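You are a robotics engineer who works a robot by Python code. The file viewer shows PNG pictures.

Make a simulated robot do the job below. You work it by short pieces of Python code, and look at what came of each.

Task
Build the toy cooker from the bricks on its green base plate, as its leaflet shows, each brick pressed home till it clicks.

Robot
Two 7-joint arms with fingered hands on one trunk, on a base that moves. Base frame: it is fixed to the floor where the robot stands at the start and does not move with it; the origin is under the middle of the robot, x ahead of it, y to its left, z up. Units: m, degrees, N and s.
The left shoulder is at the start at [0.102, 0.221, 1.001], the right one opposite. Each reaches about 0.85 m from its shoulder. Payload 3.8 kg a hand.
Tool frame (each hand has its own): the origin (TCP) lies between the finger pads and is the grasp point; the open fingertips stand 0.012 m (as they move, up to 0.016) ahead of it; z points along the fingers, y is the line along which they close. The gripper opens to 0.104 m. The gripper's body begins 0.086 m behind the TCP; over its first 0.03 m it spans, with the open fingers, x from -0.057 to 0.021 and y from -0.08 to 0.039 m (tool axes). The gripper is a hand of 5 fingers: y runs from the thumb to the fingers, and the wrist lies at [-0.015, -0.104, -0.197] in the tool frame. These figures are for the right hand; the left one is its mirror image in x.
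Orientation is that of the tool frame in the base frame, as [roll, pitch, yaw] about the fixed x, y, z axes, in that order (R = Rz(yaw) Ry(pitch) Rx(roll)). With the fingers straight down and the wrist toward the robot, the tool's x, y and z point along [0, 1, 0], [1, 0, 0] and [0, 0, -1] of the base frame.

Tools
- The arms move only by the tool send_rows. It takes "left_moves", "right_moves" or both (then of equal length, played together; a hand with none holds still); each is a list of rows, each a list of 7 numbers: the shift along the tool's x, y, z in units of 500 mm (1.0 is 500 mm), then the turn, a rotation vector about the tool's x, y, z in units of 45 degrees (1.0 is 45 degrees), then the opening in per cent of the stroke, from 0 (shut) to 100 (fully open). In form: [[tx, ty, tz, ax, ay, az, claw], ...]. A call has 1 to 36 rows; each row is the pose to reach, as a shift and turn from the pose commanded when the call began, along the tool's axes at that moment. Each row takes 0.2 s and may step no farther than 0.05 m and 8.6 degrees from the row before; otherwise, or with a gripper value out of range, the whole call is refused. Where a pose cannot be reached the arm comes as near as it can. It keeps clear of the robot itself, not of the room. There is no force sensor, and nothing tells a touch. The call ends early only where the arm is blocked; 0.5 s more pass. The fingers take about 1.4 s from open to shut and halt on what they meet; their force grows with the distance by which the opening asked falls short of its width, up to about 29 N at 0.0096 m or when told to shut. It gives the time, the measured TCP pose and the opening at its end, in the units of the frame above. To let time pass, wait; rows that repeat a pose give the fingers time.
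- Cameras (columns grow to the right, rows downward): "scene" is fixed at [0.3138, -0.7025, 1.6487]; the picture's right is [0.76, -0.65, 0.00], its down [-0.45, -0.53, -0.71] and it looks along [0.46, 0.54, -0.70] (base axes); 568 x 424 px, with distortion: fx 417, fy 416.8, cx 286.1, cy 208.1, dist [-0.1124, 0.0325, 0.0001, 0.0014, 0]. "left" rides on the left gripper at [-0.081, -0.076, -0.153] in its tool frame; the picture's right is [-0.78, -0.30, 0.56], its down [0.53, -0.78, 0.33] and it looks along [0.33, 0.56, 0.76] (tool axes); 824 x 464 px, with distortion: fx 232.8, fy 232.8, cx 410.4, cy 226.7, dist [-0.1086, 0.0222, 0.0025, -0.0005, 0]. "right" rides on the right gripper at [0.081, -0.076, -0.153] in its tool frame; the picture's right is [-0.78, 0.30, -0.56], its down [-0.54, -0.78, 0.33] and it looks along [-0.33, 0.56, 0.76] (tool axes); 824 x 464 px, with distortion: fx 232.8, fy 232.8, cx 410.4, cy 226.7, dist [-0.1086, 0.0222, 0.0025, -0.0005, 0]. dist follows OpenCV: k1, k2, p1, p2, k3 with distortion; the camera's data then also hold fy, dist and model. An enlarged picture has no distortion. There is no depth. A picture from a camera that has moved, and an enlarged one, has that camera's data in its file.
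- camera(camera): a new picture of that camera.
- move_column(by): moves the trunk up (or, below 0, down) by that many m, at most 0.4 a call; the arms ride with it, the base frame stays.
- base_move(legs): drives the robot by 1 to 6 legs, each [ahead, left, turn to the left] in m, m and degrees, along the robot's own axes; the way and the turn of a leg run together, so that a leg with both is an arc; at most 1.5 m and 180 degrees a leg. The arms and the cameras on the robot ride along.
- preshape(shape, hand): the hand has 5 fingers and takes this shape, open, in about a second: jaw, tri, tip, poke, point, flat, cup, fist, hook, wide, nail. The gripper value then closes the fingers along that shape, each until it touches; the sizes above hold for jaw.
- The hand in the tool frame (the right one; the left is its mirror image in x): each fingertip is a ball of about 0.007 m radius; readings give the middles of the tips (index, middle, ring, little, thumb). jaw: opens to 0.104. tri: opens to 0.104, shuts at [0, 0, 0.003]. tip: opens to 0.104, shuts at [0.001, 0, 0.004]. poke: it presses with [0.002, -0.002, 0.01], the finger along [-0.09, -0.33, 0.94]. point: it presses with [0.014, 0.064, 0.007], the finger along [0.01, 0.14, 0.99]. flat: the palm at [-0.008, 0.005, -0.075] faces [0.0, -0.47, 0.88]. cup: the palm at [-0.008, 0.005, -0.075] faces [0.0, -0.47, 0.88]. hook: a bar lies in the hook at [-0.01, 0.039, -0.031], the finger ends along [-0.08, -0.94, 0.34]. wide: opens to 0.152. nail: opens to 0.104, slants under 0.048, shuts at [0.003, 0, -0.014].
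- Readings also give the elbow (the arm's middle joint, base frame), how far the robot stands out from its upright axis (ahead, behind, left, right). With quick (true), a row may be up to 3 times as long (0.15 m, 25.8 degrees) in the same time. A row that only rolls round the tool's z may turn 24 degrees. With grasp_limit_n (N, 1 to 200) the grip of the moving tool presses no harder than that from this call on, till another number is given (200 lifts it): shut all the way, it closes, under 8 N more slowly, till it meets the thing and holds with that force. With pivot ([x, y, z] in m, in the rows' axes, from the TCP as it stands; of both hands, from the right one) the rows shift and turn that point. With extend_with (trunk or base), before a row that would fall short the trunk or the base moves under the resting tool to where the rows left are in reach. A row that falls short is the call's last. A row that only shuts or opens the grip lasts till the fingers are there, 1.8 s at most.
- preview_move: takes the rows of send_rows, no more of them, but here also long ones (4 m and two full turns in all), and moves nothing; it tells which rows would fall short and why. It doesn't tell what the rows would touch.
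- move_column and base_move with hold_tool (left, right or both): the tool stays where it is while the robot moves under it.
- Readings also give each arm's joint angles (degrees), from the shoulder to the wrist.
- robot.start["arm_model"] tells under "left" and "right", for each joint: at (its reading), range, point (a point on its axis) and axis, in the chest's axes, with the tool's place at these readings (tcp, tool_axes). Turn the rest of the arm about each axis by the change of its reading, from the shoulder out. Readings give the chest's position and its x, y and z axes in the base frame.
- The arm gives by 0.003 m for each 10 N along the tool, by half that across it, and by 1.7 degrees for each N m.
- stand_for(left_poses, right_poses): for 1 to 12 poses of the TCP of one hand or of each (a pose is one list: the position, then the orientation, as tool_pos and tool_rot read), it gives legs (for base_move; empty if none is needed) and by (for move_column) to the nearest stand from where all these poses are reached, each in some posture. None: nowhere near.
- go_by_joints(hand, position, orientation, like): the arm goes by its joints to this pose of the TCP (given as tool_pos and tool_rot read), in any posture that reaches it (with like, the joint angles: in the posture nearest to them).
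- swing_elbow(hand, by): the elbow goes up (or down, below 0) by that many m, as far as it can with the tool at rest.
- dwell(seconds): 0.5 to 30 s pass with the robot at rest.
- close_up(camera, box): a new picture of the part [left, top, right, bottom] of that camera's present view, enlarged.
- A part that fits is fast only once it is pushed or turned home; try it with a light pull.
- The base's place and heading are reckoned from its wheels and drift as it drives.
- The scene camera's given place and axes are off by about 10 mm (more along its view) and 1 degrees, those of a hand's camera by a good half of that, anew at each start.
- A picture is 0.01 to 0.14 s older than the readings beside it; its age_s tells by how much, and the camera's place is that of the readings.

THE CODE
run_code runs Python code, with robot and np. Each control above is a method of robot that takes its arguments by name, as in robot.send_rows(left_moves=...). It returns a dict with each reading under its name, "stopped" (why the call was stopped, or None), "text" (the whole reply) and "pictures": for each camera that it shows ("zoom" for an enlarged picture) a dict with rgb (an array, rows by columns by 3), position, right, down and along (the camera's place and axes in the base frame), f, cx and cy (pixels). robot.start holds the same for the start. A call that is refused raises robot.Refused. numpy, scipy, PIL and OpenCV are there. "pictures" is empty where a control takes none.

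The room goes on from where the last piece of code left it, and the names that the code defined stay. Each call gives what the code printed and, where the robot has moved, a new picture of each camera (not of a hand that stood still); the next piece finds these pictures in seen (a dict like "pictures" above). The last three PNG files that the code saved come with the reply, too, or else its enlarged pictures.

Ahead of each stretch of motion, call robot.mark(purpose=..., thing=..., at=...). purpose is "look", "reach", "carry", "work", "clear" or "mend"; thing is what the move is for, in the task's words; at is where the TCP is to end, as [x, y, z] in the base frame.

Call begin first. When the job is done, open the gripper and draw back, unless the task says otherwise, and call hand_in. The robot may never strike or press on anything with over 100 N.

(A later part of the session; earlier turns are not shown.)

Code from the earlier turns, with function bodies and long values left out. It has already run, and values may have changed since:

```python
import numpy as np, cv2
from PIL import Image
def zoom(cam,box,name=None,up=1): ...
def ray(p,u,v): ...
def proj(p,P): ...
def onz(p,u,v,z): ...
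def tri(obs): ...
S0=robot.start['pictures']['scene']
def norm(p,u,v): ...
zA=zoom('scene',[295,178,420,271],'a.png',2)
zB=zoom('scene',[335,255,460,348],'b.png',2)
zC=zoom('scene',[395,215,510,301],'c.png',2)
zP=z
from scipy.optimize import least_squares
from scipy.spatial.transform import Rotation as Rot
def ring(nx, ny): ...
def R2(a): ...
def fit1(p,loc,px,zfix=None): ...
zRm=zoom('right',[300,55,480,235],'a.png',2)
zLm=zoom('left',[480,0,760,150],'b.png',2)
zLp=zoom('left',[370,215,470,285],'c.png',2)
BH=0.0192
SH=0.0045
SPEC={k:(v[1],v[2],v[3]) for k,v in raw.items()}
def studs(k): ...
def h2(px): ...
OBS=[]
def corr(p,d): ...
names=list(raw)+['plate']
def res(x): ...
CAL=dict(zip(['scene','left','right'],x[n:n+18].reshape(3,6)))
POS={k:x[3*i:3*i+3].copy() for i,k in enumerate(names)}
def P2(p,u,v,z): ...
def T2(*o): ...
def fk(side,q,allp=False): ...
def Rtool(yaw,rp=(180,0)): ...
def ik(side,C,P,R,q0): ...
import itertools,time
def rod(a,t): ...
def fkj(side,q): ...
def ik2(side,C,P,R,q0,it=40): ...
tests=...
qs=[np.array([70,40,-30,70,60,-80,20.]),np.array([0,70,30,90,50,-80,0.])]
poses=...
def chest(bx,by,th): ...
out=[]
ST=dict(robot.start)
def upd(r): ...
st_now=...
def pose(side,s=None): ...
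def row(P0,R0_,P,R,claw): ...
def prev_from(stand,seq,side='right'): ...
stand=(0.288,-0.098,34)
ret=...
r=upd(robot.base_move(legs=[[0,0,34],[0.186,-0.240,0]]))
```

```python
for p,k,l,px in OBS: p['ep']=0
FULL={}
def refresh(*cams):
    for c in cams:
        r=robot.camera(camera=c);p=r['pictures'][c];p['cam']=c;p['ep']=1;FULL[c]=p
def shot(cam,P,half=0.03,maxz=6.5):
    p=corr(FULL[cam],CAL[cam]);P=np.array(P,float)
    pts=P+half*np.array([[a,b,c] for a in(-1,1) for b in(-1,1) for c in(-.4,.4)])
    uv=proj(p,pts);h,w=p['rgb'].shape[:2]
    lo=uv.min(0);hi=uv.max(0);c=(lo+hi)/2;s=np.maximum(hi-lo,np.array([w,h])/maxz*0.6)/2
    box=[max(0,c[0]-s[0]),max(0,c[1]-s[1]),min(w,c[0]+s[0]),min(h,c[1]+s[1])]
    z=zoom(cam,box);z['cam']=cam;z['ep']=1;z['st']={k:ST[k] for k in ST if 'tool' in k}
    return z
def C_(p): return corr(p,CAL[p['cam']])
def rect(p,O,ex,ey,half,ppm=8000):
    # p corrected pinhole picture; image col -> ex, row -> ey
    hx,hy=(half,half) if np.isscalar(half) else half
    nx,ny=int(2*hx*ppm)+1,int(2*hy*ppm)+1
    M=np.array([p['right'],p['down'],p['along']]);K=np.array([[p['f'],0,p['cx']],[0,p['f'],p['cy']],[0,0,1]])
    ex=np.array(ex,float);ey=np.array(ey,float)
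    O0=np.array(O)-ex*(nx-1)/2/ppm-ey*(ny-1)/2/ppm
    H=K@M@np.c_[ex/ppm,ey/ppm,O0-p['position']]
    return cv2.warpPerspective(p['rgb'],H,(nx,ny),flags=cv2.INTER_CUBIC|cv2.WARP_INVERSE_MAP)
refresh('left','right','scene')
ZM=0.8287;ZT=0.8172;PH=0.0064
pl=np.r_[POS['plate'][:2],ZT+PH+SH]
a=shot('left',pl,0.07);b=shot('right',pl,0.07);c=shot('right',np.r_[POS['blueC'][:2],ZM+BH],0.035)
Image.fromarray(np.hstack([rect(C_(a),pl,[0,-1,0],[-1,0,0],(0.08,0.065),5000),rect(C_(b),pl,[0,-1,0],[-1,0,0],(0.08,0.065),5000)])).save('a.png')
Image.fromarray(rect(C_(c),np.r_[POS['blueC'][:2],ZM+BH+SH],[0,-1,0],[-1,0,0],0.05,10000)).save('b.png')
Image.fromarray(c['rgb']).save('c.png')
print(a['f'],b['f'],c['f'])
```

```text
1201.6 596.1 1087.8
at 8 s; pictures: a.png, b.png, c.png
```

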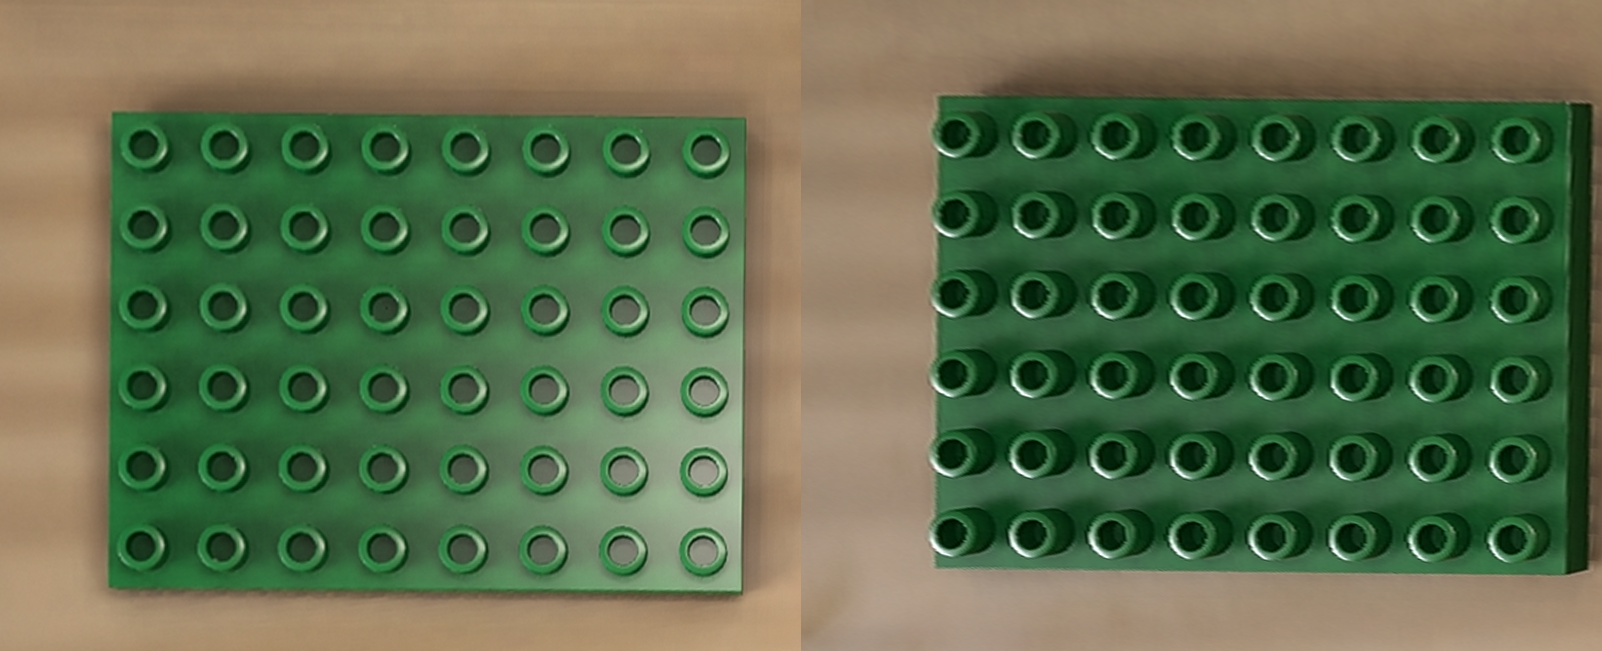

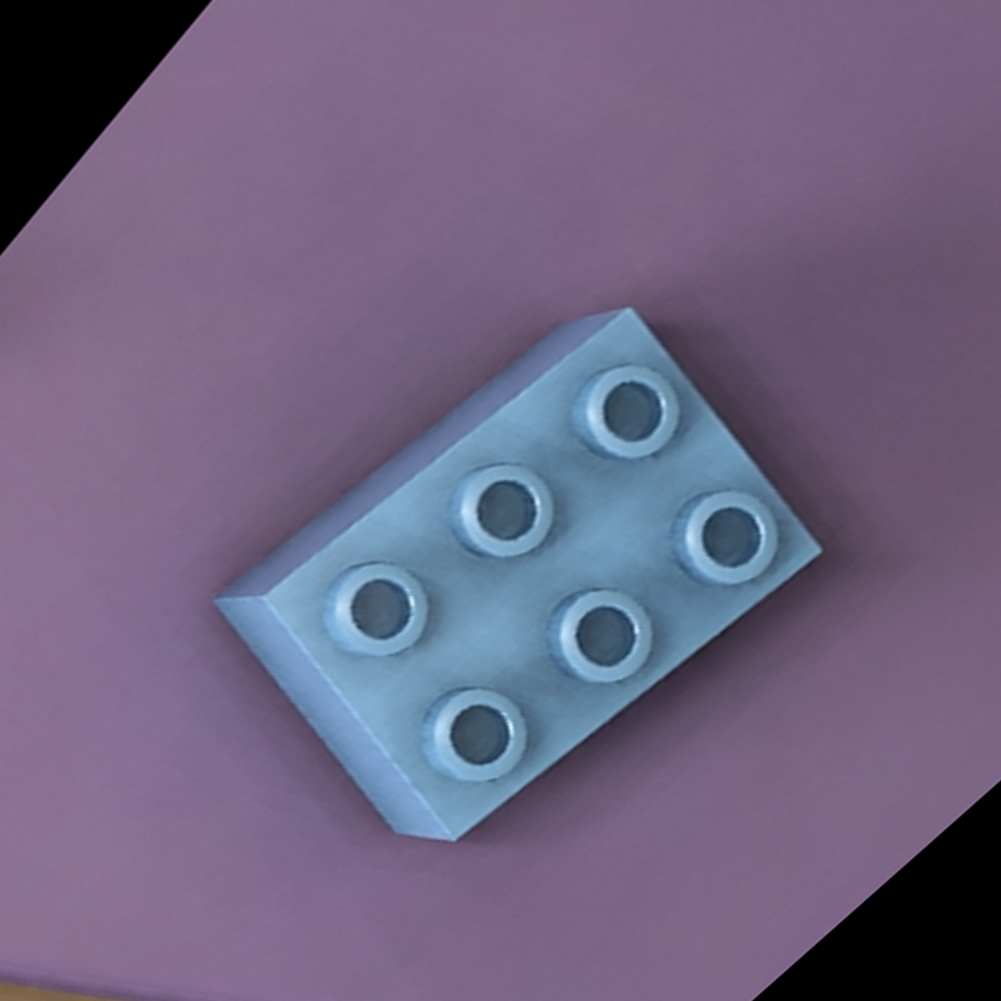

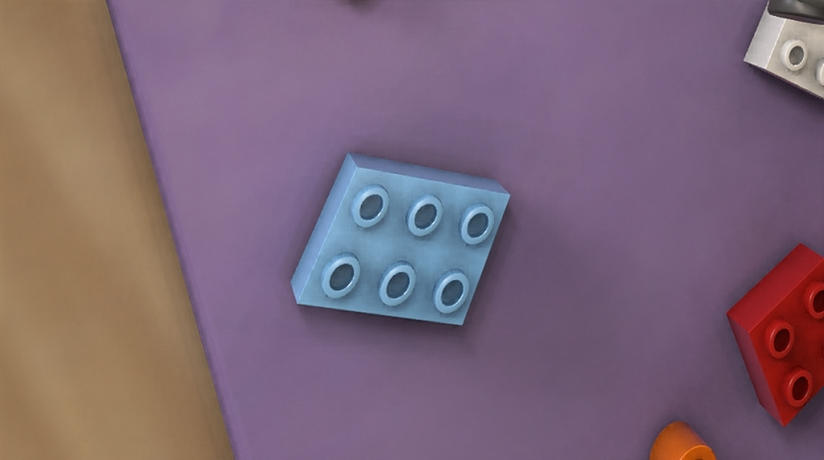

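```python
from scipy import ndimage as ndi
PPM=10000
def ringmap(im,rin=0.003):
    g=np.log(im.astype(np.float32).max(2)*0.5+im.astype(np.float32).mean(2)*0.5+6)
    g=cv2.GaussianBlur(g,(0,0),1.6)
    gx=cv2.Sobel(g,cv2.CV_32F,1,0,ksize=3)/8;gy=cv2.Sobel(g,cv2.CV_32F,0,1,ksize=3)/8
    m=np.hypot(gx,gy);s=1/(m+0.025);gx*=s;gy*=s
    r0=rin*PPM;n=int(r0+8);yy,xx=np.mgrid[-n:n+1,-n:n+1];rr=np.hypot(xx,yy)+1e-6
    w=np.exp(-(rr-r0)**2/2/1.2**2);w/=w.sum()
    return cv2.filter2D(gx,-1,(w*xx/rr).astype(np.float32))+cv2.filter2D(gy,-1,(w*yy/rr).astype(np.float32))
def detect(p,O,Rm,loc,search=0.007,rots=(0,),thr=0.22,fine=0.0009,show=None):
    # O: centre of stud-top plane; Rm: brick axes; returns loc subset, px, scores
    q=C_(p);half=np.abs(loc).max(0)+search+0.008
    im=rect(q,O,Rm[:,0],-Rm[:,1],tuple(half),PPM);S=ringmap(im);h,w=S.shape;c0=np.array([(w-1)/2,(h-1)/2])
    Sb=ndi.maximum_filter(S,7);ns=int(search*PPM);best=None
    for a in rots:
        uv=np.round((loc@R2(a).T)*[PPM,-PPM]+c0).astype(int);acc=0
        for u,v in uv: acc=acc+np.clip(Sb[v-ns:v+ns+1,u-ns:u+ns+1],0,1)**2
        k=np.unravel_index(np.argmax(acc),acc.shape)
        if best is None or acc[k]>best[0]: best=(acc[k],uv+[k[1]-ns,k[0]-ns])
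    L=[];X=[];sc=[];nf=int(fine*PPM);vis=im.copy()
    for l,(u,v) in zip(loc,best[1]):
        W=S[v-nf:v+nf+1,u-nf:u+nf+1];k=np.unravel_index(np.argmax(W),W.shape);vv,uu=v-nf+k[0],u-nf+k[1]
        s=S[vv,uu]
        if s<thr or min(k)==0 or max(k)==2*nf: continue
        du=.5*(S[vv,uu-1]-S[vv,uu+1])/(S[vv,uu-1]-2*s+S[vv,uu+1]);dv=.5*(S[vv-1,uu]-S[vv+1,uu])/(S[vv-1,uu]-2*s+S[vv+1,uu])
        xy=(np.array([uu+du,vv+dv])-c0)/[PPM,-PPM]
        L.append(l);X.append(O+Rm[:,:2]@xy);sc.append(s)
        cv2.circle(vis,(int(round((uu+du)*16)),int(round((vv+dv)*16))),30*16,(255,255,0),1,cv2.LINE_AA,4)
    if show is not None: show.append(vis)
    if not L: return np.zeros((0,2)),np.zeros((0,2)),np.zeros(0)
    return np.array(L),proj(q,np.array(X)),np.array(sc)
def Rz(a): return Rot.from_euler('z',a,degrees=True).as_matrix()
def hgt(k): return PH if (k=='plate' or SPEC[k][2]<1) else SPEC[k][2]*BH
def ztop(k): return (ZT if k=='plate' else ZM)+hgt(k)+SH
def sheet(ims,name,W=1600,hh=None):
    rows=[];cur=[];wsum=0
    for im in ims:
        if hh: im=cv2.resize(im,(int(im.shape[1]*hh/im.shape[0]),hh),interpolation=cv2.INTER_AREA if hh<im.shape[0] else cv2.INTER_CUBIC)
        if wsum+im.shape[1]>W and cur: rows.append(cur);cur=[];wsum=0
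        cur.append(im);wsum+=im.shape[1]
    rows.append(cur);W=max(sum(i.shape[1] for i in r) for r in rows);out=[]
    for r in rows:
        H=max(i.shape[0] for i in r);o=np.zeros((H,W,3),np.uint8);x=0
        for i in r: o[:i.shape[0],x:x+i.shape[1]]=i;x+=i.shape[1]
        out.append(o)
    Image.fromarray(np.vstack(out)).save(name)
vis=[];OBS1=[]
off=np.array([0.0,-0.003])
for p in (a,b):
    l,px,sc=detect(p,np.r_[POS['plate'][:2],ztop('plate')],Rz(POS['plate'][2]),studs('plate'),search=0.009,rots=(-1,-.5,0,.5),fine=0.0012,show=vis);print(len(l),sc.mean());OBS1.append((p,'plate',l,px))
for k in ['blueC','blueB','redA','greyN','blueA','red22','or11','blueD','w24B','or22','w24A','brown','w23M']:
    O=np.r_[POS[k][:2]+off,ztop(k)];p=shot('right',O,0.04)
    l,px,sc=detect(p,O,Rz(POS[k][2]),studs(k),rots=(-2,-1,0,1,2),show=vis);print(k,len(l),np.round(sc,2))
    if len(l): OBS1.append((p,k,l,px))
sheet(vis,'a.png',hh=330)
```

```text
48 0.78338605
48 0.8411794
blueC 6 [0.81 0.8  0.82 0.81 0.82 0.83]
blueB 6 [0.8  0.8  0.8  0.81 0.8  0.79]
redA 4 [0.76 0.8  0.75 0.74]
greyN 4 [0.82 0.82 0.82 0.82]
blueA 6 [0.79 0.8  0.79 0.79 0.79 0.79]
red22 2 [0.79 0.79]
or11 0 []
blueD 6 [0.78 0.76 0.77 0.76 0.76 0.78]
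w24B 6 [0.75 0.73 0.74 0.75 0.75 0.75]
or22 2 [0.71 0.71]
w24A 6 [0.77 0.74 0.76 0.76 0.75 0.75]
brown 0 []
w23M 2 [0.79 0.78]
at 8 s; pictures: a.png
```

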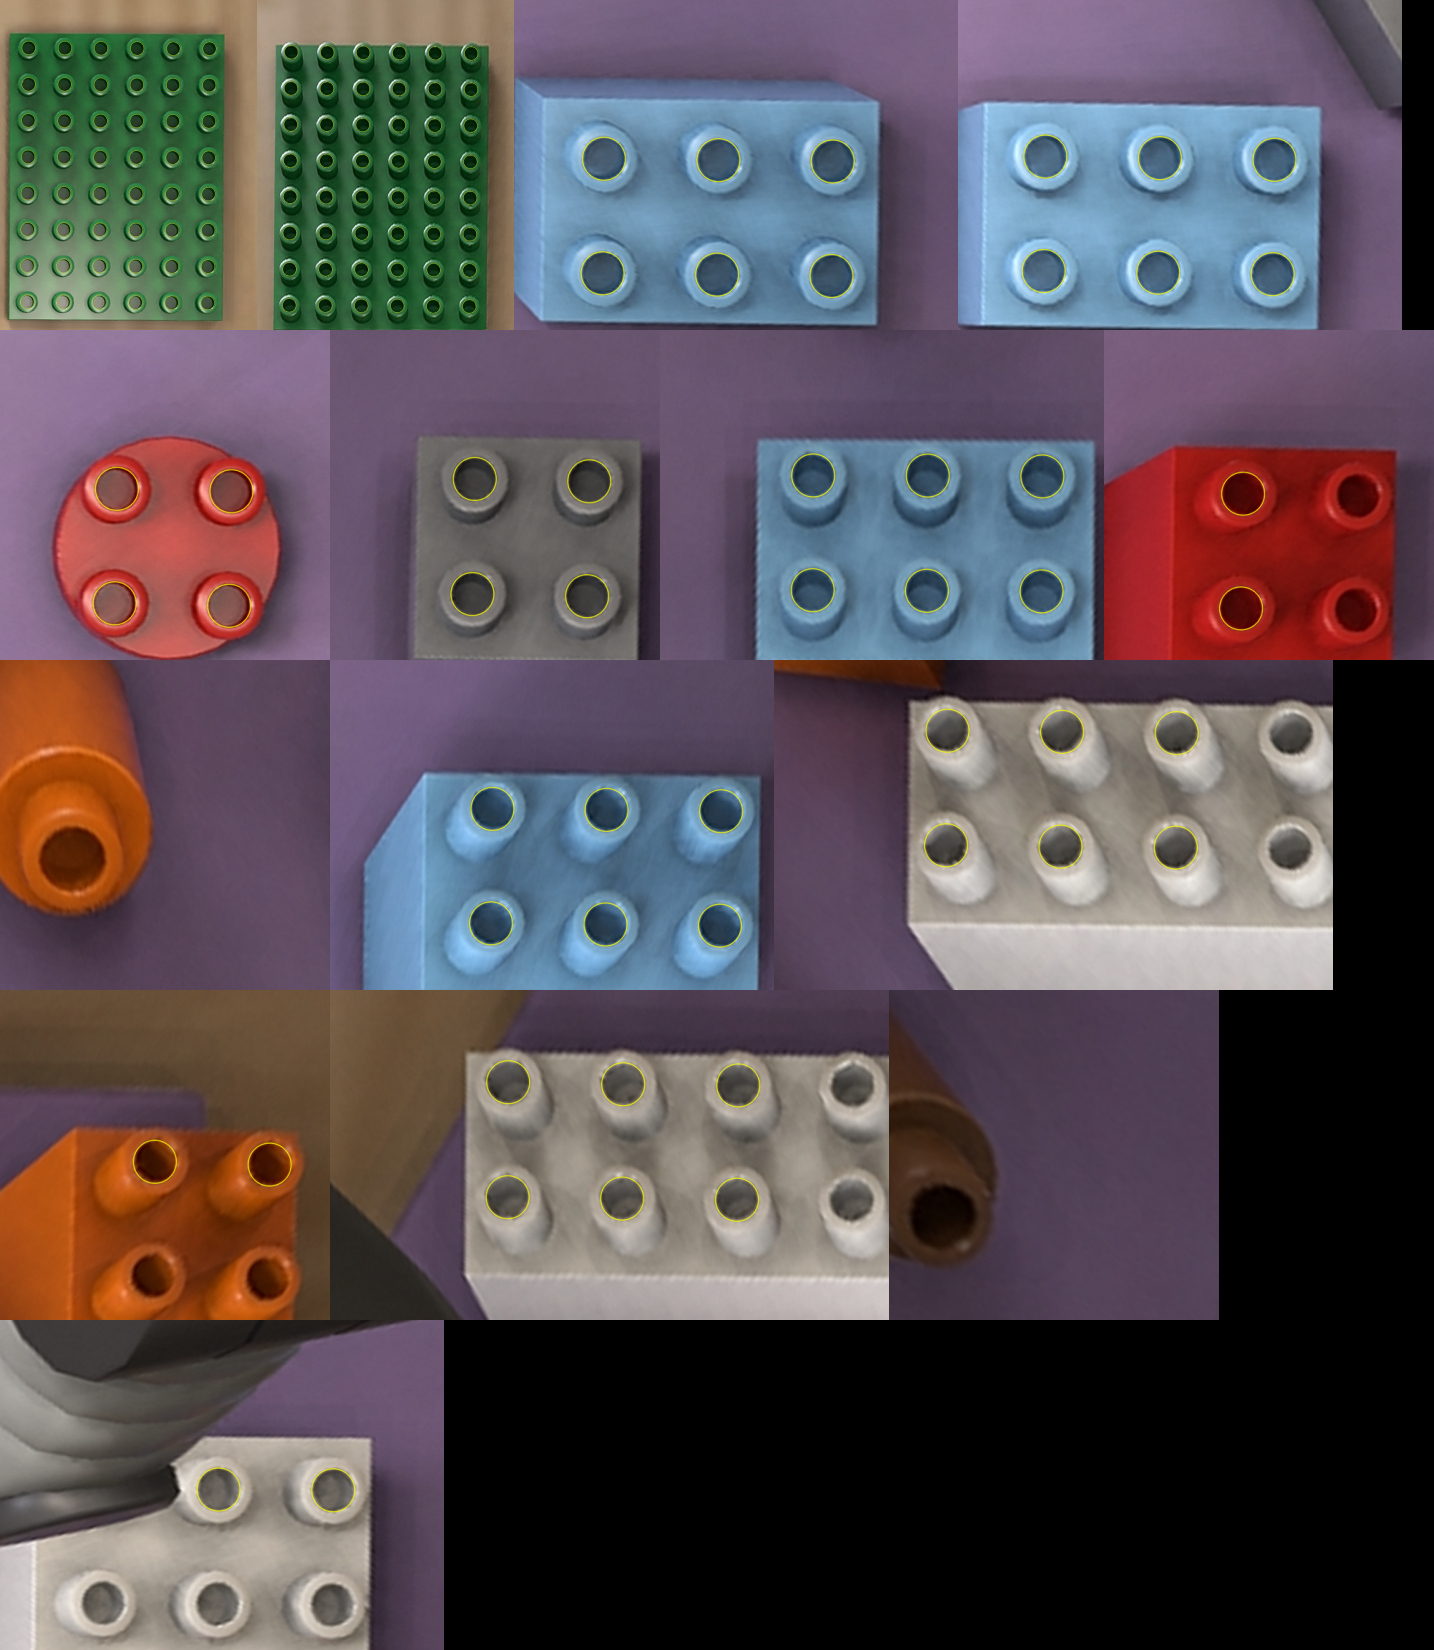

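```python
from scipy.sparse import lil_matrix
def skey(p): return (p['cam'],)+tuple(np.round(p['position'],4))+tuple(np.round(p['along'],4))
OBS2=[];vis=[]
for p in (zA,zB,zC,zP,zRm,zLm,zLp):
    for k in names:
        if k=='plate' and p is not zP and p is not zLp: continue
        O=np.r_[POS[k][:2],ztop(k)];uv=proj(C_(p),O)[0];h,w=p['rgb'].shape[:2]
        if not(10<uv[0]<w-10 and 10<uv[1]<h-10): continue
        l,px,sc=detect(p,O,Rz(POS[k][2]),studs(k)*1.0057,search=0.005,rots=(-2,-1,0,1,2),thr=0.4,fine=0.0012);l=l/1.0057
        if len(l)>=0.7*len(studs(k)): OBS2.append((p,k,l,px))
print([(p['cam'],k,len(l)) for p,k,l,px in OBS2])
OBS1=OBS1[:2]
for k in ['blueC','blueB','redA','greyN','blueA','red22','or11','blueD','w24B','or22','w24A','brown','w23M']:
    O=np.r_[POS[k][:2]+[0.004,-0.01],ztop(k)];p=shot('right',O,0.04)
    l,px,sc=detect(p,O,Rz(POS[k][2]),studs(k),search=0.009,rots=(-2,-1,0,1,2),thr=0.4,show=vis);print(k,len(l),end='; ')
    if len(l): OBS1.append((p,k,l,px))
sheet(vis,'a.png',hh=200)
ALL=OBS2+OBS1
G={'ZM':ZM,'ZT':ZT,'sc':1.0,'PH':PH,'drift':np.zeros(3)}
def BA(obs,sp=0.0004,sr=0.06,verbose=True):
    global ZM,ZT
    ks=sorted({o[1] for o in obs});sts=sorted({skey(o[0]) for o in obs if o[0]['cam']!='scene'})
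    cams=['scene','left','right']
    x0=np.r_[np.concatenate([CAL[c] for c in cams]),G['ZM'],G['ZT'],G['sc'],G['PH'],G['drift'],np.concatenate([POS[k] for k in ks]),np.zeros(6*len(sts))]
    io=25;is_=io+3*len(ks)
    grp={}
    for o in obs: grp.setdefault(skey(o[0]),[]).append(o)
    pre=[]
    for s,os_ in grp.items():
        p=os_[0][0];M=np.array([p['right'],p['down'],p['along']],float).T;U,_,Vt=np.linalg.svd(M);M=U@Vt
        idx=np.concatenate([np.full(len(o[2]),ks.index(o[1])) for o in os_]);L=np.vstack([o[2] for o in os_])
        nn=np.vstack([(o[3]-[o[0]['cx'],o[0]['cy']])/o[0]['f'] for o in os_])
        wt=np.concatenate([np.full(len(o[2]),o[0]['f']/0.3/max(1,np.sqrt(len(o[2])/8))) for o in os_])
        pre.append((s,p,M,idx,L,nn,wt))
    ispl=np.array([k.startswith('plate') for k in ks]);thin=np.array([k.startswith('plate') or SPEC[k][2]<1 for k in ks]);hb=np.array([0 if t else SPEC[k][2]*BH for k,t in zip(ks,thin)])
    def res(x,parts=False):
        Pp=x[io:is_].reshape(-1,3);zz=np.where(ispl,x[19],x[18])+np.where(thin,x[21],hb*x[20])+SH;r=[]
        for s,p,M,idx,L,nn,wt in pre:
            d=x[6*cams.index(p['cam']):][:6]
            if p['cam']!='scene': d=d+x[is_+6*sts.index(s):][:6]
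            o=np.array(p['position'])+M@d[:3];Mc=M@cv2.Rodrigues(d[3:].copy())[0]
            if p['ep']==0 and p['cam']!='scene':
                Rd=Rz(x[24]);o=Rd@o+[x[22],x[23],0];Mc=Rd@Mc
            a=np.radians(Pp[idx,2]);Ls=L*x[20]
            P=np.c_[Ls[:,0]*np.cos(a)-Ls[:,1]*np.sin(a)+Pp[idx,0],Ls[:,0]*np.sin(a)+Ls[:,1]*np.cos(a)+Pp[idx,1],zz[idx]]
            c=(P-o)@Mc;r.append(((c[:,:2]/c[:,2:]-nn)*wt[:,None]).ravel())
        if parts: return r
        r+=[x[:6]/np.r_[.012,.012,.02,np.radians([1]*3)],x[6:12]/np.r_[[.004]*3,np.radians([.45]*3)],x[12:18]/np.r_[[.004]*3,np.radians([.45]*3)],x[22:25]/[.01,.01,1],[(x[20]-1)/0.005],1e-2*(x[io+2:is_:3]-x0[io+2:is_:3]),x[is_:]/np.tile(np.r_[[sp]*3,np.radians([sr]*3)],len(sts))]
        return np.concatenate(r)
    s=least_squares(res,x0,x_scale='jac',loss='soft_l1',f_scale=2);x=s.x
    sd=np.sqrt(np.diag(np.linalg.pinv(s.jac.T@s.jac)))
    for i,c in enumerate(cams): CAL[c]=x[6*i:6*i+6].copy()
    G.update(ZM=x[18],ZT=x[19],sc=x[20],PH=x[21],drift=x[22:25].copy());ZM,ZT=x[18],x[19]
    for i,k in enumerate(ks): POS[k]=x[io+3*i:io+3*i+3].copy()
    if verbose:
        for i,c in enumerate(cams): print(c,np.round(CAL[c][:3]*1e3,1),np.round(np.degrees(CAL[c][3:]),2),'sd',np.round(sd[6*i:6*i+3]*1e3,1),np.round(np.degrees(sd[6*i+3:6*i+6]),2))
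        print('G',np.round(x[18:25],4),np.round(sd[18:25],4))
        for (st_,*_),rr in zip(pre,res(x,True)):
            nu=x[is_+6*sts.index(st_):][:6] if st_ in sts else np.zeros(6)
            print(' ',st_[0],np.round(st_[1:4],3),len(rr)//2,round(float(np.sqrt(np.mean(rr**2))),2),np.round(nu[:3]*1e3,1),np.round(np.degrees(nu[3:]),2))
BA(ALL)
for k in names: print(k,np.round(POS[k],4))
```

```text
[('scene', 'greyF', 4), ('scene', 'blueA', 6), ('scene', 'w23F', 6), ('scene', 'blackA', 6), ('scene', 'greyN', 4), ('scene', 'blueB', 6), ('scene', 'redA', 4), ('scene', 'w23M', 6), ('scene', 'blueC', 6), ('scene', 'red22', 4), ('scene', 'or11', 1), ('scene', 'redB', 4), ('scene', 'blueD', 6), ('scene', 'navy', 8), ('scene', 'yellow', 4), ('scene', 'blackB', 6), ('scene', 'window', 4), ('scene', 'brown', 1), ('scene', 'w24B', 6), ('scene', 'blueD', 6), ('scene', 'w24A', 8), ('scene', 'brown', 1), ('scene', 'w24B', 8), ('scene', 'or22', 4), ('scene', 'plate', 48), ('right', 'greyF', 4), ('right', 'blueA', 6), ('right', 'w23F', 6), ('right', 'blackA', 6), ('right', 'greyN', 4), ('right', 'blueB', 6), ('right', 'redA', 4), ('right', 'w23M', 6), ('right', 'blueC', 6), ('right', 'red22', 4), ('right', 'or11', 1), ('right', 'redB', 4), ('right', 'blueD', 6), ('right', 'navy', 8), ('right', 'yellow', 4), ('right', 'blackB', 6), ('right', 'w24A', 8), ('right', 'brown', 1), ('right', 'w24B', 8), ('right', 'or22', 4), ('left', 'greyF', 4), ('left', 'blueA', 6), ('left', 'w23F', 6), ('left', 'blackA', 6), ('left', 'greyN', 4), ('left', 'blueB', 6), ('left', 'redA', 4), ('left', 'w23M', 6), ('left', 'blueC', 6), ('left', 'red22', 4), ('left', 'or11', 1), ('left', 'redB', 4), ('left', 'navy', 8), ('left', 'w24A', 8), ('left', 'plate', 48)]
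blueC 4; blueB 4; redA 4; greyN 2; blueA 3; red22 2; or11 0; blueD 3; w24B 6; or22 2; w24A 6; brown 0; w23M 5; scene [10.2  7.6  0.2] [-0.46 -0.59 -1.33] sd [5.4 3.5 5.1] [0.04 0.23 0.22]
left [ 2.6 -2.5  1.2] [ 0.54 -0.36  0.21] sd [3.1 3.3 3.1] [0.18 0.13 0.3 ]
right [-2.2 -2.3 -3.3] [0.34 1.23 0.08] sd [3.3 3.1 3.2] [0.19 0.22 0.24]
G [ 0.8336  0.8165  0.9985  0.0063  0.0015 -0.0172  0.7089] [0.0038 0.0038 0.0047 0.0001 0.0025 0.0028 0.089 ]
  scene [ 0.314 -0.702  1.649] 167 4.45 [0. 0. 0.] [0. 0. 0.]
  right [ 0.372 -0.312  1.268] 102 2.66 [ 2.9 -0.2  0.3] [-0.13 -0.23  0.03]
  left [0.451 0.032 1.301] 121 4.14 [-1.7  0.5 -2.5] [-0.03 -0.09  0.5 ]
  left [0.636 0.183 1.301] 48 0.3 [ 2.2 -0.6  3. ] [ 0.04  0.08 -0.34]
  right [ 0.763 -0.147  1.269] 89 29.0 [-6.2  0.2 -0.3] [ 0.15  1.05 -0.03]
greyF [ 1.095800e+00 -2.321000e-01  2.835113e+02]
blueA [ 1.03070e+00 -2.21400e-01  2.58693e+02]
w23F [  1.0917  -0.2967 251.1676]
blackA [  1.0086  -0.289  232.3653]
greyN [ 9.328000e-01 -2.140000e-01  2.597831e+02]
blueB [  0.8736  -0.2165 -38.4206]
redA [ 8.046000e-01 -2.096000e-01  2.848079e+02]
w23M [  0.9143  -0.3419 296.7945]
blueC [ 7.839000e-01 -2.932000e-01  3.096598e+02]
red22 [  0.8657  -0.4058 263.2224]
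or11 [ 0.8202 -0.4073  0.    ]
redB [  0.7752  -0.3963 -19.8813]
blueD [  0.9064  -0.4774 240.1686]
navy [  0.7778  -0.4632 -25.4937]
yellow [  0.8119  -0.5273 -31.6682]
blackB [ 0.8884 -0.541  -7.0522]
window [  0.7482  -0.527  -35.1504]
w24A [  1.049   -0.422  200.5674]
brown [ 1.0391 -0.5024 -0.    ]
w24B [  0.9859  -0.5374 176.934 ]
or22 [  1.0358  -0.5926 264.2308]
plate [ 0.7413  0.2554 -0.1195]
at 8 s; pictures: a.png
```

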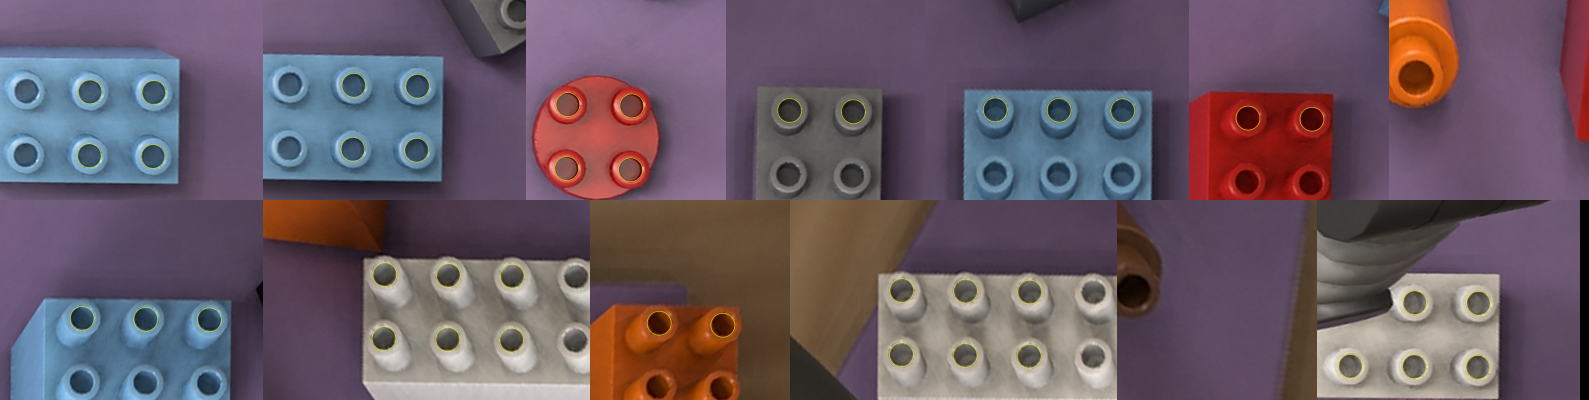

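```python
OBS1=OBS1[:2];vis=[]
for k in ['blueC','blueB','redA','greyN','blueA','red22','or11','blueD','w24B','or22','w24A','brown','w23M']:
    O=np.r_[POS[k][:2],ztop(k)];p=shot('right',O,0.045)
    l,px,sc=detect(p,O,Rz(POS[k][2]),studs(k),search=0.022,rots=(-3,-2,-1,0,1,2,3),thr=0.4,show=vis);print(k,len(l),end='; ')
    if len(l)>=0.8*len(studs(k)): OBS1.append((p,k,l,px))
sheet(vis,'a.png',hh=200)
ALL=OBS2+OBS1
BA(ALL)
```

```text
blueC 6; blueB 6; redA 4; greyN 4; blueA 6; red22 4; or11 1; blueD 6; w24B 8; or22 4; w24A 8; brown 1; w23M 5; scene [-2.1  6.7 -6. ] [-0.76 -0.41 -0.71] sd [4.9 3.3 4.8] [0.03 0.21 0.21]
left [2.8 1.3 1.5] [ 0.36 -0.33  0.29] sd [3.  3.  2.9] [0.17 0.11 0.23]
right [ 2.  -2.7 -2. ] [ 0.21  0.75 -0.34] sd [2.9 3.1 2.9] [0.17 0.11 0.22]
G [ 8.296e-01  8.174e-01  9.997e-01  6.400e-03 -4.600e-03  3.000e-04
 -4.279e-01] [0.0036 0.0036 0.0046 0.0001 0.0024 0.0025 0.0633]
  scene [ 0.314 -0.702  1.649] 167 7.64 [0. 0. 0.] [0. 0. 0.]
  right [ 0.372 -0.312  1.268] 102 4.24 [ 0.4 -0.2 -0.4] [-0.03  0.06 -0.02]
  left [0.451 0.032 1.301] 121 9.24 [-0.1  0.1 -0. ] [-0.01 -0.03  0.  ]
  left [0.636 0.183 1.301] 48 0.13 [ 0.1 -0.   0.1] [0.01 0.03 0.  ]
  right [ 0.763 -0.147  1.269] 111 10.27 [-0.4  0.1  0.4] [ 0.04 -0.05  0.01]
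at 8 s; pictures: a.png
```

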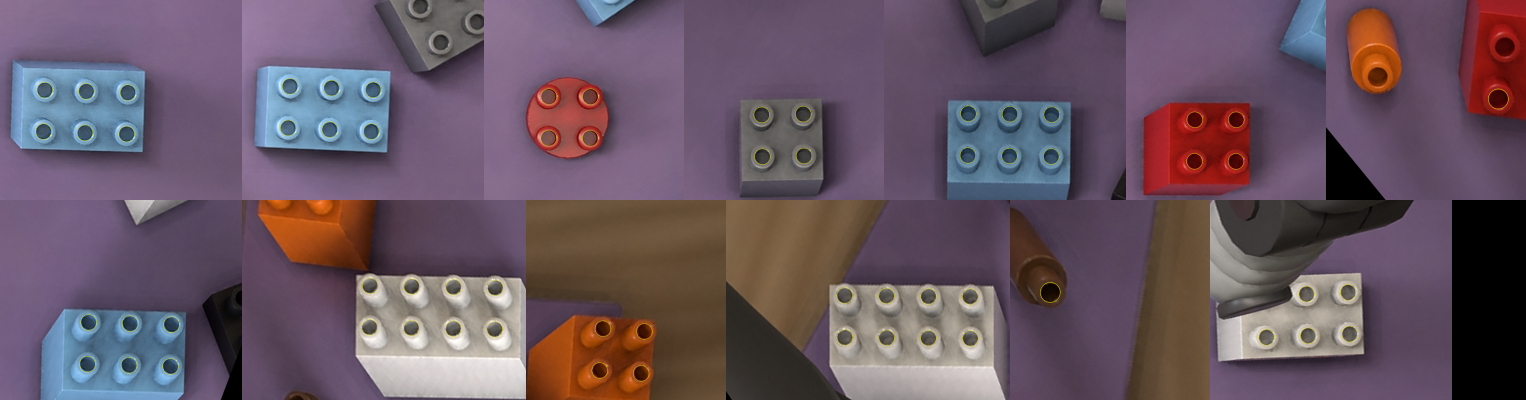

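```python
ALL=[o for o in ALL if not(o[1]=='or11' and o[0]['ep']==1)]
POS['or11'][:2]=[0.815,-0.400]
BA(ALL)
for k in names: print(k,np.round(POS[k],4))
from scipy.spatial.transform import Slerp
CMD={s:pose(s) for s in('left','right')};CLAW={'left':100.,'right':100.}
def plan(side,wps,v=0.044,w=7.6,blend=0.04,ease=True,n=None):
    # wps: list of (P,R,claw); returns list of (P,R,claw) rows along a corner-rounded path
    Ps=[CMD[side][0]]+[np.array(x[0],float) for x in wps];Rs=[CMD[side][1]]+[x[1] for x in wps];cs=[CLAW[side]]+[x[2] for x in wps]
    D=[];
    for i in range(len(wps)):
        rv=Rot.from_matrix(Rs[i].T@Rs[i+1]).as_rotvec()
        for t in np.linspace(0,1,60,endpoint=False): D.append((i,t,rv))
    def at(s):
        i=min(int(s),len(wps)-1);t=s-i
        return Ps[i]*(1-t)+Ps[i+1]*t,Rs[i]@Rot.from_rotvec(t*Rot.from_matrix(Rs[i].T@Rs[i+1]).as_rotvec()).as_matrix(),cs[i]*(1-t)+cs[i+1]*t
    S=np.linspace(0,len(wps),100*len(wps)+1);PP=np.array([at(s)[0] for s in S]);RR=[at(s)[1] for s in S];CC=[at(s)[2] for s in S]
    for i in range(1,len(wps)):
        la,lb=np.linalg.norm(Ps[i]-Ps[i-1]),np.linalg.norm(Ps[i+1]-Ps[i])
        if min(la,lb)<1e-4: continue
        ka,kb=int(100*min(.45,blend/la)),int(100*min(.45,blend/lb))
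        if ka<1 or kb<1: continue
        A,B=PP[100*i-ka].copy(),PP[100*i+kb].copy()
        tt=np.r_[np.linspace(0,.5,ka,endpoint=False),np.linspace(.5,1,kb+1)][:,None]
        PP[100*i-ka:100*i+kb+1]=(1-tt)**2*A+2*tt*(1-tt)*Ps[i]+tt**2*B
    dc=[max(np.linalg.norm(PP[j+1]-PP[j])/v,np.degrees(np.linalg.norm(cv2.Rodrigues(RR[j].T@RR[j+1])[0]))/w,1e-6) for j in range(len(S)-1)]
    cum=np.r_[0,np.cumsum(dc)];T=cum[-1]
    if n is None: n=max(1,int(np.ceil(T+(1.0 if ease and T>1.2 else 0)-1e-6)))
    st=np.ones(n)
    if ease and n>=3: st[0]=.6;st[-1]=.4
    u=np.cumsum(st)/st.sum()*T;out=[]
    for x in u:
        j=min(np.searchsorted(cum,x)-1,len(S)-2);j=max(j,0);t=min(1,(x-cum[j])/(cum[j+1]-cum[j]))
        out.append((PP[j]*(1-t)+PP[j+1]*t,RR[j]@Rot.from_rotvec(t*Rot.from_matrix(RR[j].T@RR[j+1]).as_rotvec()).as_matrix(),CC[j]*(1-t)+CC[j+1]*t))
    out[-1]=(Ps[-1],Rs[-1],cs[-1])
    return out
def torows(side,seq): return [row(*CMD[side],P,R,np.clip(c,0,100)) for P,R,c in seq]
def preview(right=None,left=None):
    kw={}
    if right: kw['right_moves']=torows('right',right)
    if left: kw['left_moves']=torows('left',left)
    return robot.preview_move(**kw)['text']
LOG=[]
def lag(side):
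    P,R=pose(side);return P-CMD[side][0],np.degrees(Rot.from_matrix(R@CMD[side][1].T).as_rotvec())
def send(right=None,left=None,quiet=False,**kw):
    if right: kw['right_moves']=torows('right',right)
    if left: kw['left_moves']=torows('left',left)
    r=upd(robot.send_rows(**kw))
    for s,q in(('right',right),('left',left)):
        if q:
            CMD[s]=(np.array(q[-1][0],float),q[-1][1]);CLAW[s]=q[-1][2]
            if s in r['pictures']: p=r['pictures'][s];p['cam']=s;p['ep']=1;FULL[s]=p
            dp,dr=lag(s);LOG.append((s,CMD[s],pose(s),r[s+'_joint angles']))
            if not quiet: print(s,'t',r['time'],'pos',r[s+'_tool_pos'],r[s+'_tool_rot'],'w',r[s+'_width'],'lag',np.round(dp*1e3,1),np.round(dr,2),'q',np.round(r[s+'_joint angles']).astype(int).tolist(),'elb',np.round(r[s+'_elbow'],2))
    if r['stopped']: print('STOPPED',r['text']);raise RuntimeError('stopped')
    return r
def Rt(yaw,up=0): return Rtool(yaw)@Rot.from_euler('x',-up,degrees=True).as_matrix()
CH=(np.array(ST['chest position']),np.array(ST['chest axes']).T)
Lp=np.array([0.565,0.485,0.965]);LR=Rt(70,35);print(np.round(LR,2))
q,e,m,pts=ik2('left',CH,Lp,LR,ST['left_joint angles']);print(np.round(q),e,m,np.round(pts,2))
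o=FULL['left'];sc_=C_(FULL['scene'])
zf=zoom('left',[330,90,500,340],'a.png',2)
lseq=plan('left',[([0.55,0.43,1.08],Rt(95,15),70),(Lp,LR,40)]);print(len(lseq),preview(left=lseq))
```

```text
scene [-2.3  6.7 -6. ] [-0.76 -0.41 -0.71] sd [4.9 3.3 4.8] [0.03 0.21 0.21]
left [2.8 1.3 1.5] [ 0.36 -0.33  0.29] sd [3.1 3.  2.9] [0.17 0.11 0.23]
right [ 2.  -2.7 -1.9] [ 0.22  0.75 -0.34] sd [2.9 3.1 2.9] [0.17 0.11 0.22]
G [ 8.296e-01  8.174e-01  9.997e-01  6.400e-03 -4.600e-03  3.000e-04
 -4.299e-01] [0.0036 0.0036 0.0046 0.0001 0.0024 0.0025 0.0632]
  scene [ 0.314 -0.702  1.649] 167 0.29 [0. 0. 0.] [0. 0. 0.]
  right [ 0.372 -0.312  1.268] 102 0.38 [ 0.4 -0.2 -0.4] [-0.03  0.06 -0.02]
  left [0.451 0.032 1.301] 121 0.26 [-0.1  0.  -0. ] [-0.01 -0.03  0.  ]
  left [0.636 0.183 1.301] 48 0.13 [ 0.1 -0.   0.1] [0.01 0.03 0.  ]
  right [ 0.763 -0.147  1.269] 110 0.26 [-0.3  0.1  0.3] [ 0.03 -0.05  0.01]
greyF [ 1.085600e+00 -2.333000e-01  2.828436e+02]
blueA [ 1.019900e+00 -2.218000e-01  2.585221e+02]
w23F [  1.081   -0.2981 250.6009]
blackA [  0.9979  -0.2893 231.7745]
greyN [ 9.218000e-01 -2.132000e-01  2.613189e+02]
blueB [  0.8636  -0.214  -40.4481]
redA [ 7.97800e-01 -2.09100e-01  2.85067e+02]
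w23M [  0.9083  -0.34   299.5276]
blueC [ 7.732000e-01 -2.902000e-01  3.084344e+02]
red22 [  0.854  -0.405 263.534]
or11 [ 0.8085 -0.4058  0.    ]
redB [  0.7633  -0.3941 -20.5818]
blueD [  0.8943  -0.4771 239.2553]
navy [  0.7652  -0.4615 -26.2644]
yellow [  0.799   -0.5263 -32.2878]
blackB [ 0.8753 -0.5411 -7.6986]
window [  0.7355  -0.5253 -35.9396]
w24A [  1.0371  -0.424  200.9938]
brown [ 1.0264 -0.5039 -0.    ]
w24B [  0.9729  -0.5386 176.7993]
or22 [  1.0227  -0.5941 260.8286]
plate [ 0.733   0.256  -0.4108]
[[ 0.34  0.77  0.54]
 [ 0.94 -0.28 -0.2 ]
 [ 0.    0.57 -0.82]]
[ 27.  57. -11.  82. 122. -59. -70.] 5.64059949662065e-13 42.187837028080594 [[0.23 0.06 1.18]
 [0.19 0.11 1.18]
 [0.16 0.18 1.14]
 [0.13 0.36 1.04]
 [0.2  0.44 1.04]
 [0.38 0.57 1.07]
 [0.43 0.55 1.05]]
10 every row is in reach
left fingertips at the last pose, as now bent (base frame): [[0.61, 0.462, 0.996], [0.617, 0.478, 0.995], [0.621, 0.494, 0.999], [0.614, 0.513, 1.013], [0.521, 0.501, 0.929]]
at 8 s; pictures: scene, a.png
```

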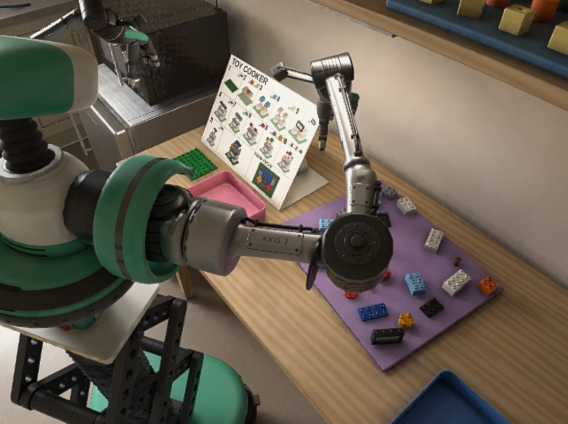

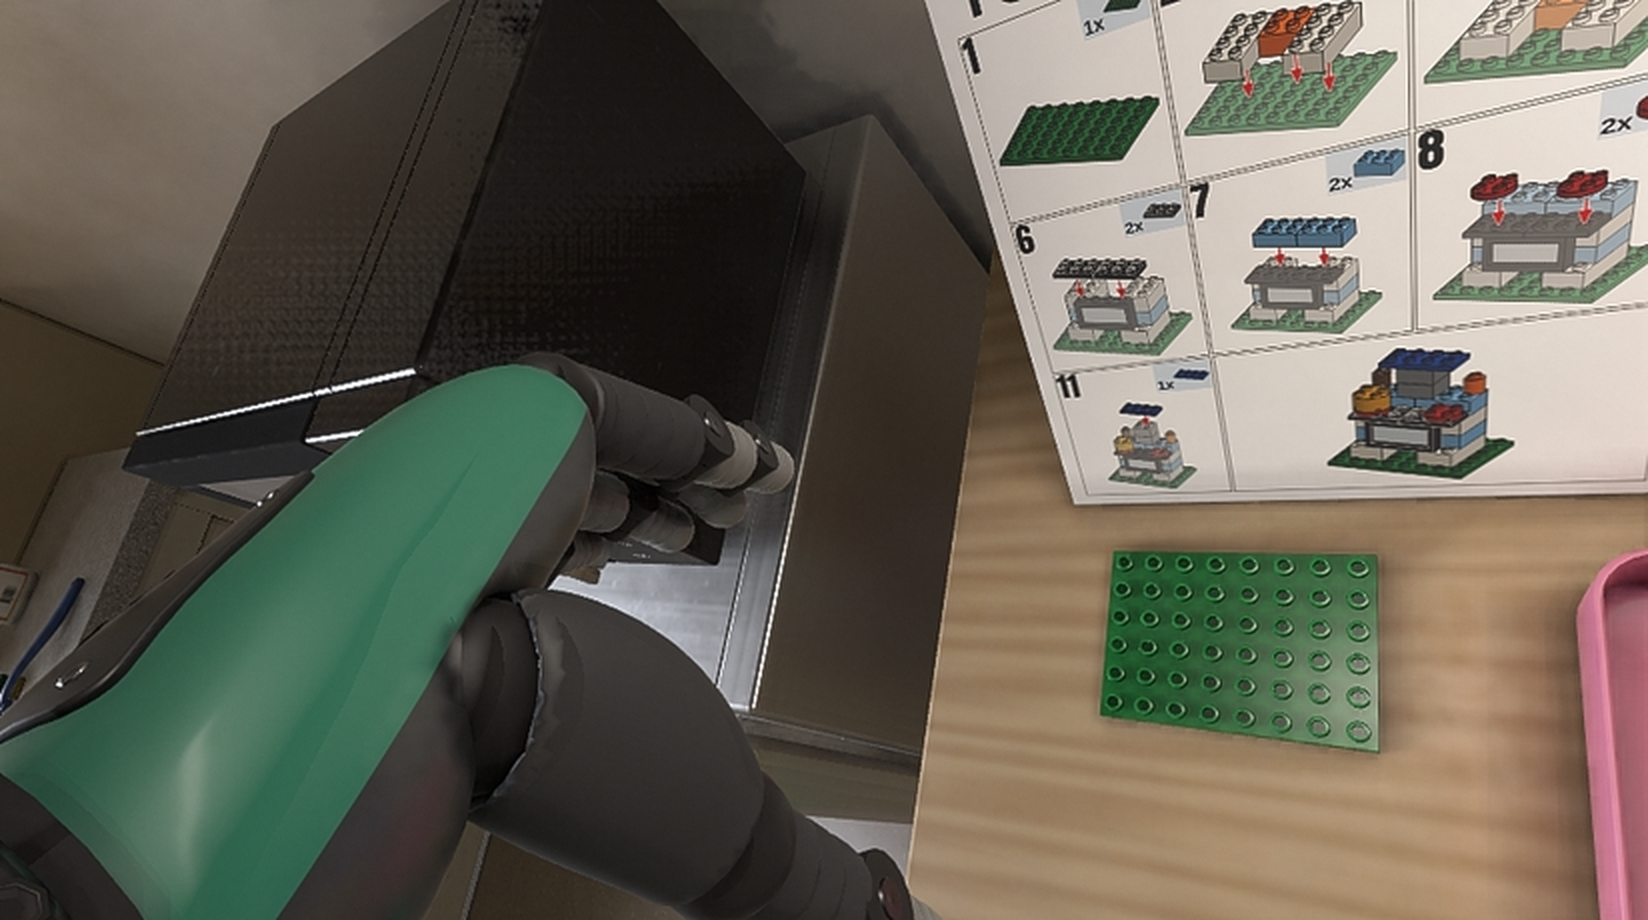

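```python
zf['cam']='left';Sc=corr(S0,CAL['scene'])
print('fridge corner',T2((C_(zf),753,708),(Sc,262,255)),'micro bottom corner',T2((C_(zf),716,565),(Sc,300,212)),'micro top',T2((C_(zf),420,368),(Sc,288,72)))
print([P2(C_(zf),753,708,z) for z in(.8,.85,.9)])
o22=np.r_[POS['or22'][:2],ZM+0.06]
rseq=plan('right',[([0.95,-0.40,1.02],Rt(100),75),(o22,Rt(80.8),55)]);print(len(rseq),preview(right=rseq))
```

```text
fridge corner (array([0.658, 0.556, 0.836]), [0.001, 0.001]) micro bottom corner (array([0.754, 0.591, 0.867]), [0.0, 0.0]) micro top (array([0.796, 0.612, 1.106]), [0.0008, 0.0008])
[array([0.661, 0.584, 0.8  ]), array([0.658, 0.544, 0.85 ]), array([0.656, 0.503, 0.9  ])]
13 every row is in reach
right fingertips at the last pose, as now bent (base frame): [[1.081, -0.598, 0.886], [1.08, -0.615, 0.885], [1.077, -0.632, 0.889], [1.073, -0.646, 0.908], [0.965, -0.585, 0.887]]
at 8 s; pictures: scene
```

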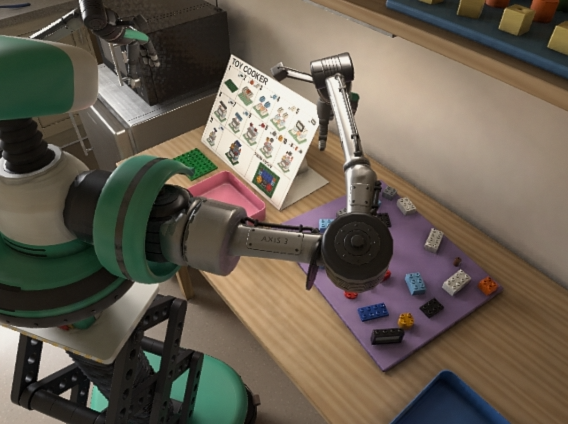

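```python
robot.mark(purpose='reach',thing='orange 2x2 brick',at=o22.tolist())
r=upd(robot.preshape(shape='tri',hand='right'));print(r['right_fingertips'],r['right_width'])
lseq=plan('left',[([0.56,0.42,1.07],Rt(95,15),100),(Lp,LR,100)],n=len(rseq))
r=send(right=rseq,left=lseq);print(r['text'])
```

```text
[[0.0093, 0.0579, 0.0024], [-0.0088, 0.0585, 0.0037], [-0.025, -0.0068, -0.0498], [-0.0375, -0.0092, -0.0558], [0.0002, -0.0587, 0.0031]] 0.1022
right t 11.7 pos [1.0233, -0.5948, 0.8897] [-180.0, -0.1, 80.9] w 0.0575 lag [ 0.6 -0.7  0.1] [ 0.1  -0.02  0.1 ] q [73, 90, -91, 44, 114, -37, -10] elb [ 0.62 -0.48  1.17]
left t 11.7 pos [0.5658, 0.483, 0.9649] [144.8, 0.3, 70.0] w 0.1037 lag [ 0.8 -2.  -0.1] [-0.35 -0.09  0.  ] q [60, 75, -65, 82, 158, -47, -88] elb [0.11 0.39 1.13]
time: 11.7
left_tool_pos: [0.5658, 0.483, 0.9649]
left_tool_rot: [144.8, 0.3, 70.0]
left_width: 0.1037
left_shape: jaw
left_fingertips: [[-0.0059, 0.058, 0.0028], [0.0117, 0.059, 0.0039], [0.028, 0.0596, -0.0002], [0.043, 0.057, -0.0192], [0.0001, -0.0585, 0.0018]]
left_joint angles: [59.5, 74.7, -64.6, 81.9, 158.4, -46.8, -88.4]
left_elbow: [0.1139, 0.3892, 1.1298]
right_tool_pos: [1.0233, -0.5948, 0.8897]
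right_tool_rot: [-180.0, -0.1, 80.9]
right_width: 0.0575
right_shape: tri
right_fingertips: [[0.0089, 0.0364, 0.0039], [-0.0094, 0.0351, 0.0043], [-0.0231, -0.0071, -0.0547], [-0.0354, -0.0083, -0.0622], [-0.0004, -0.036, 0.0033]]
right_joint angles: [73.0, 90.0, -91.3, 43.7, 114.5, -36.8, -10.1]
right_elbow: [0.6163, -0.4843, 1.1719]
left joints allow a turn about the tool's z of: [120.0, -30.0]
right joints allow a turn about the tool's z of: [70.0, 0.0]
trunk travel left (down, up): [-0.261, 0.196]
robot x, y, heading: [0.2784, -0.089, 33.6]
stands out: [0.624, 0.377, 0.552, 0.892]
chest position: [0.2798, -0.0927, 1.188]
chest axes: [[0.8285, 0.5504, -0.1028], [-0.5534, 0.8329, 0.0001], [0.0856, 0.0568, 0.9947]]
at 12 s; pictures: scene, right, left
```

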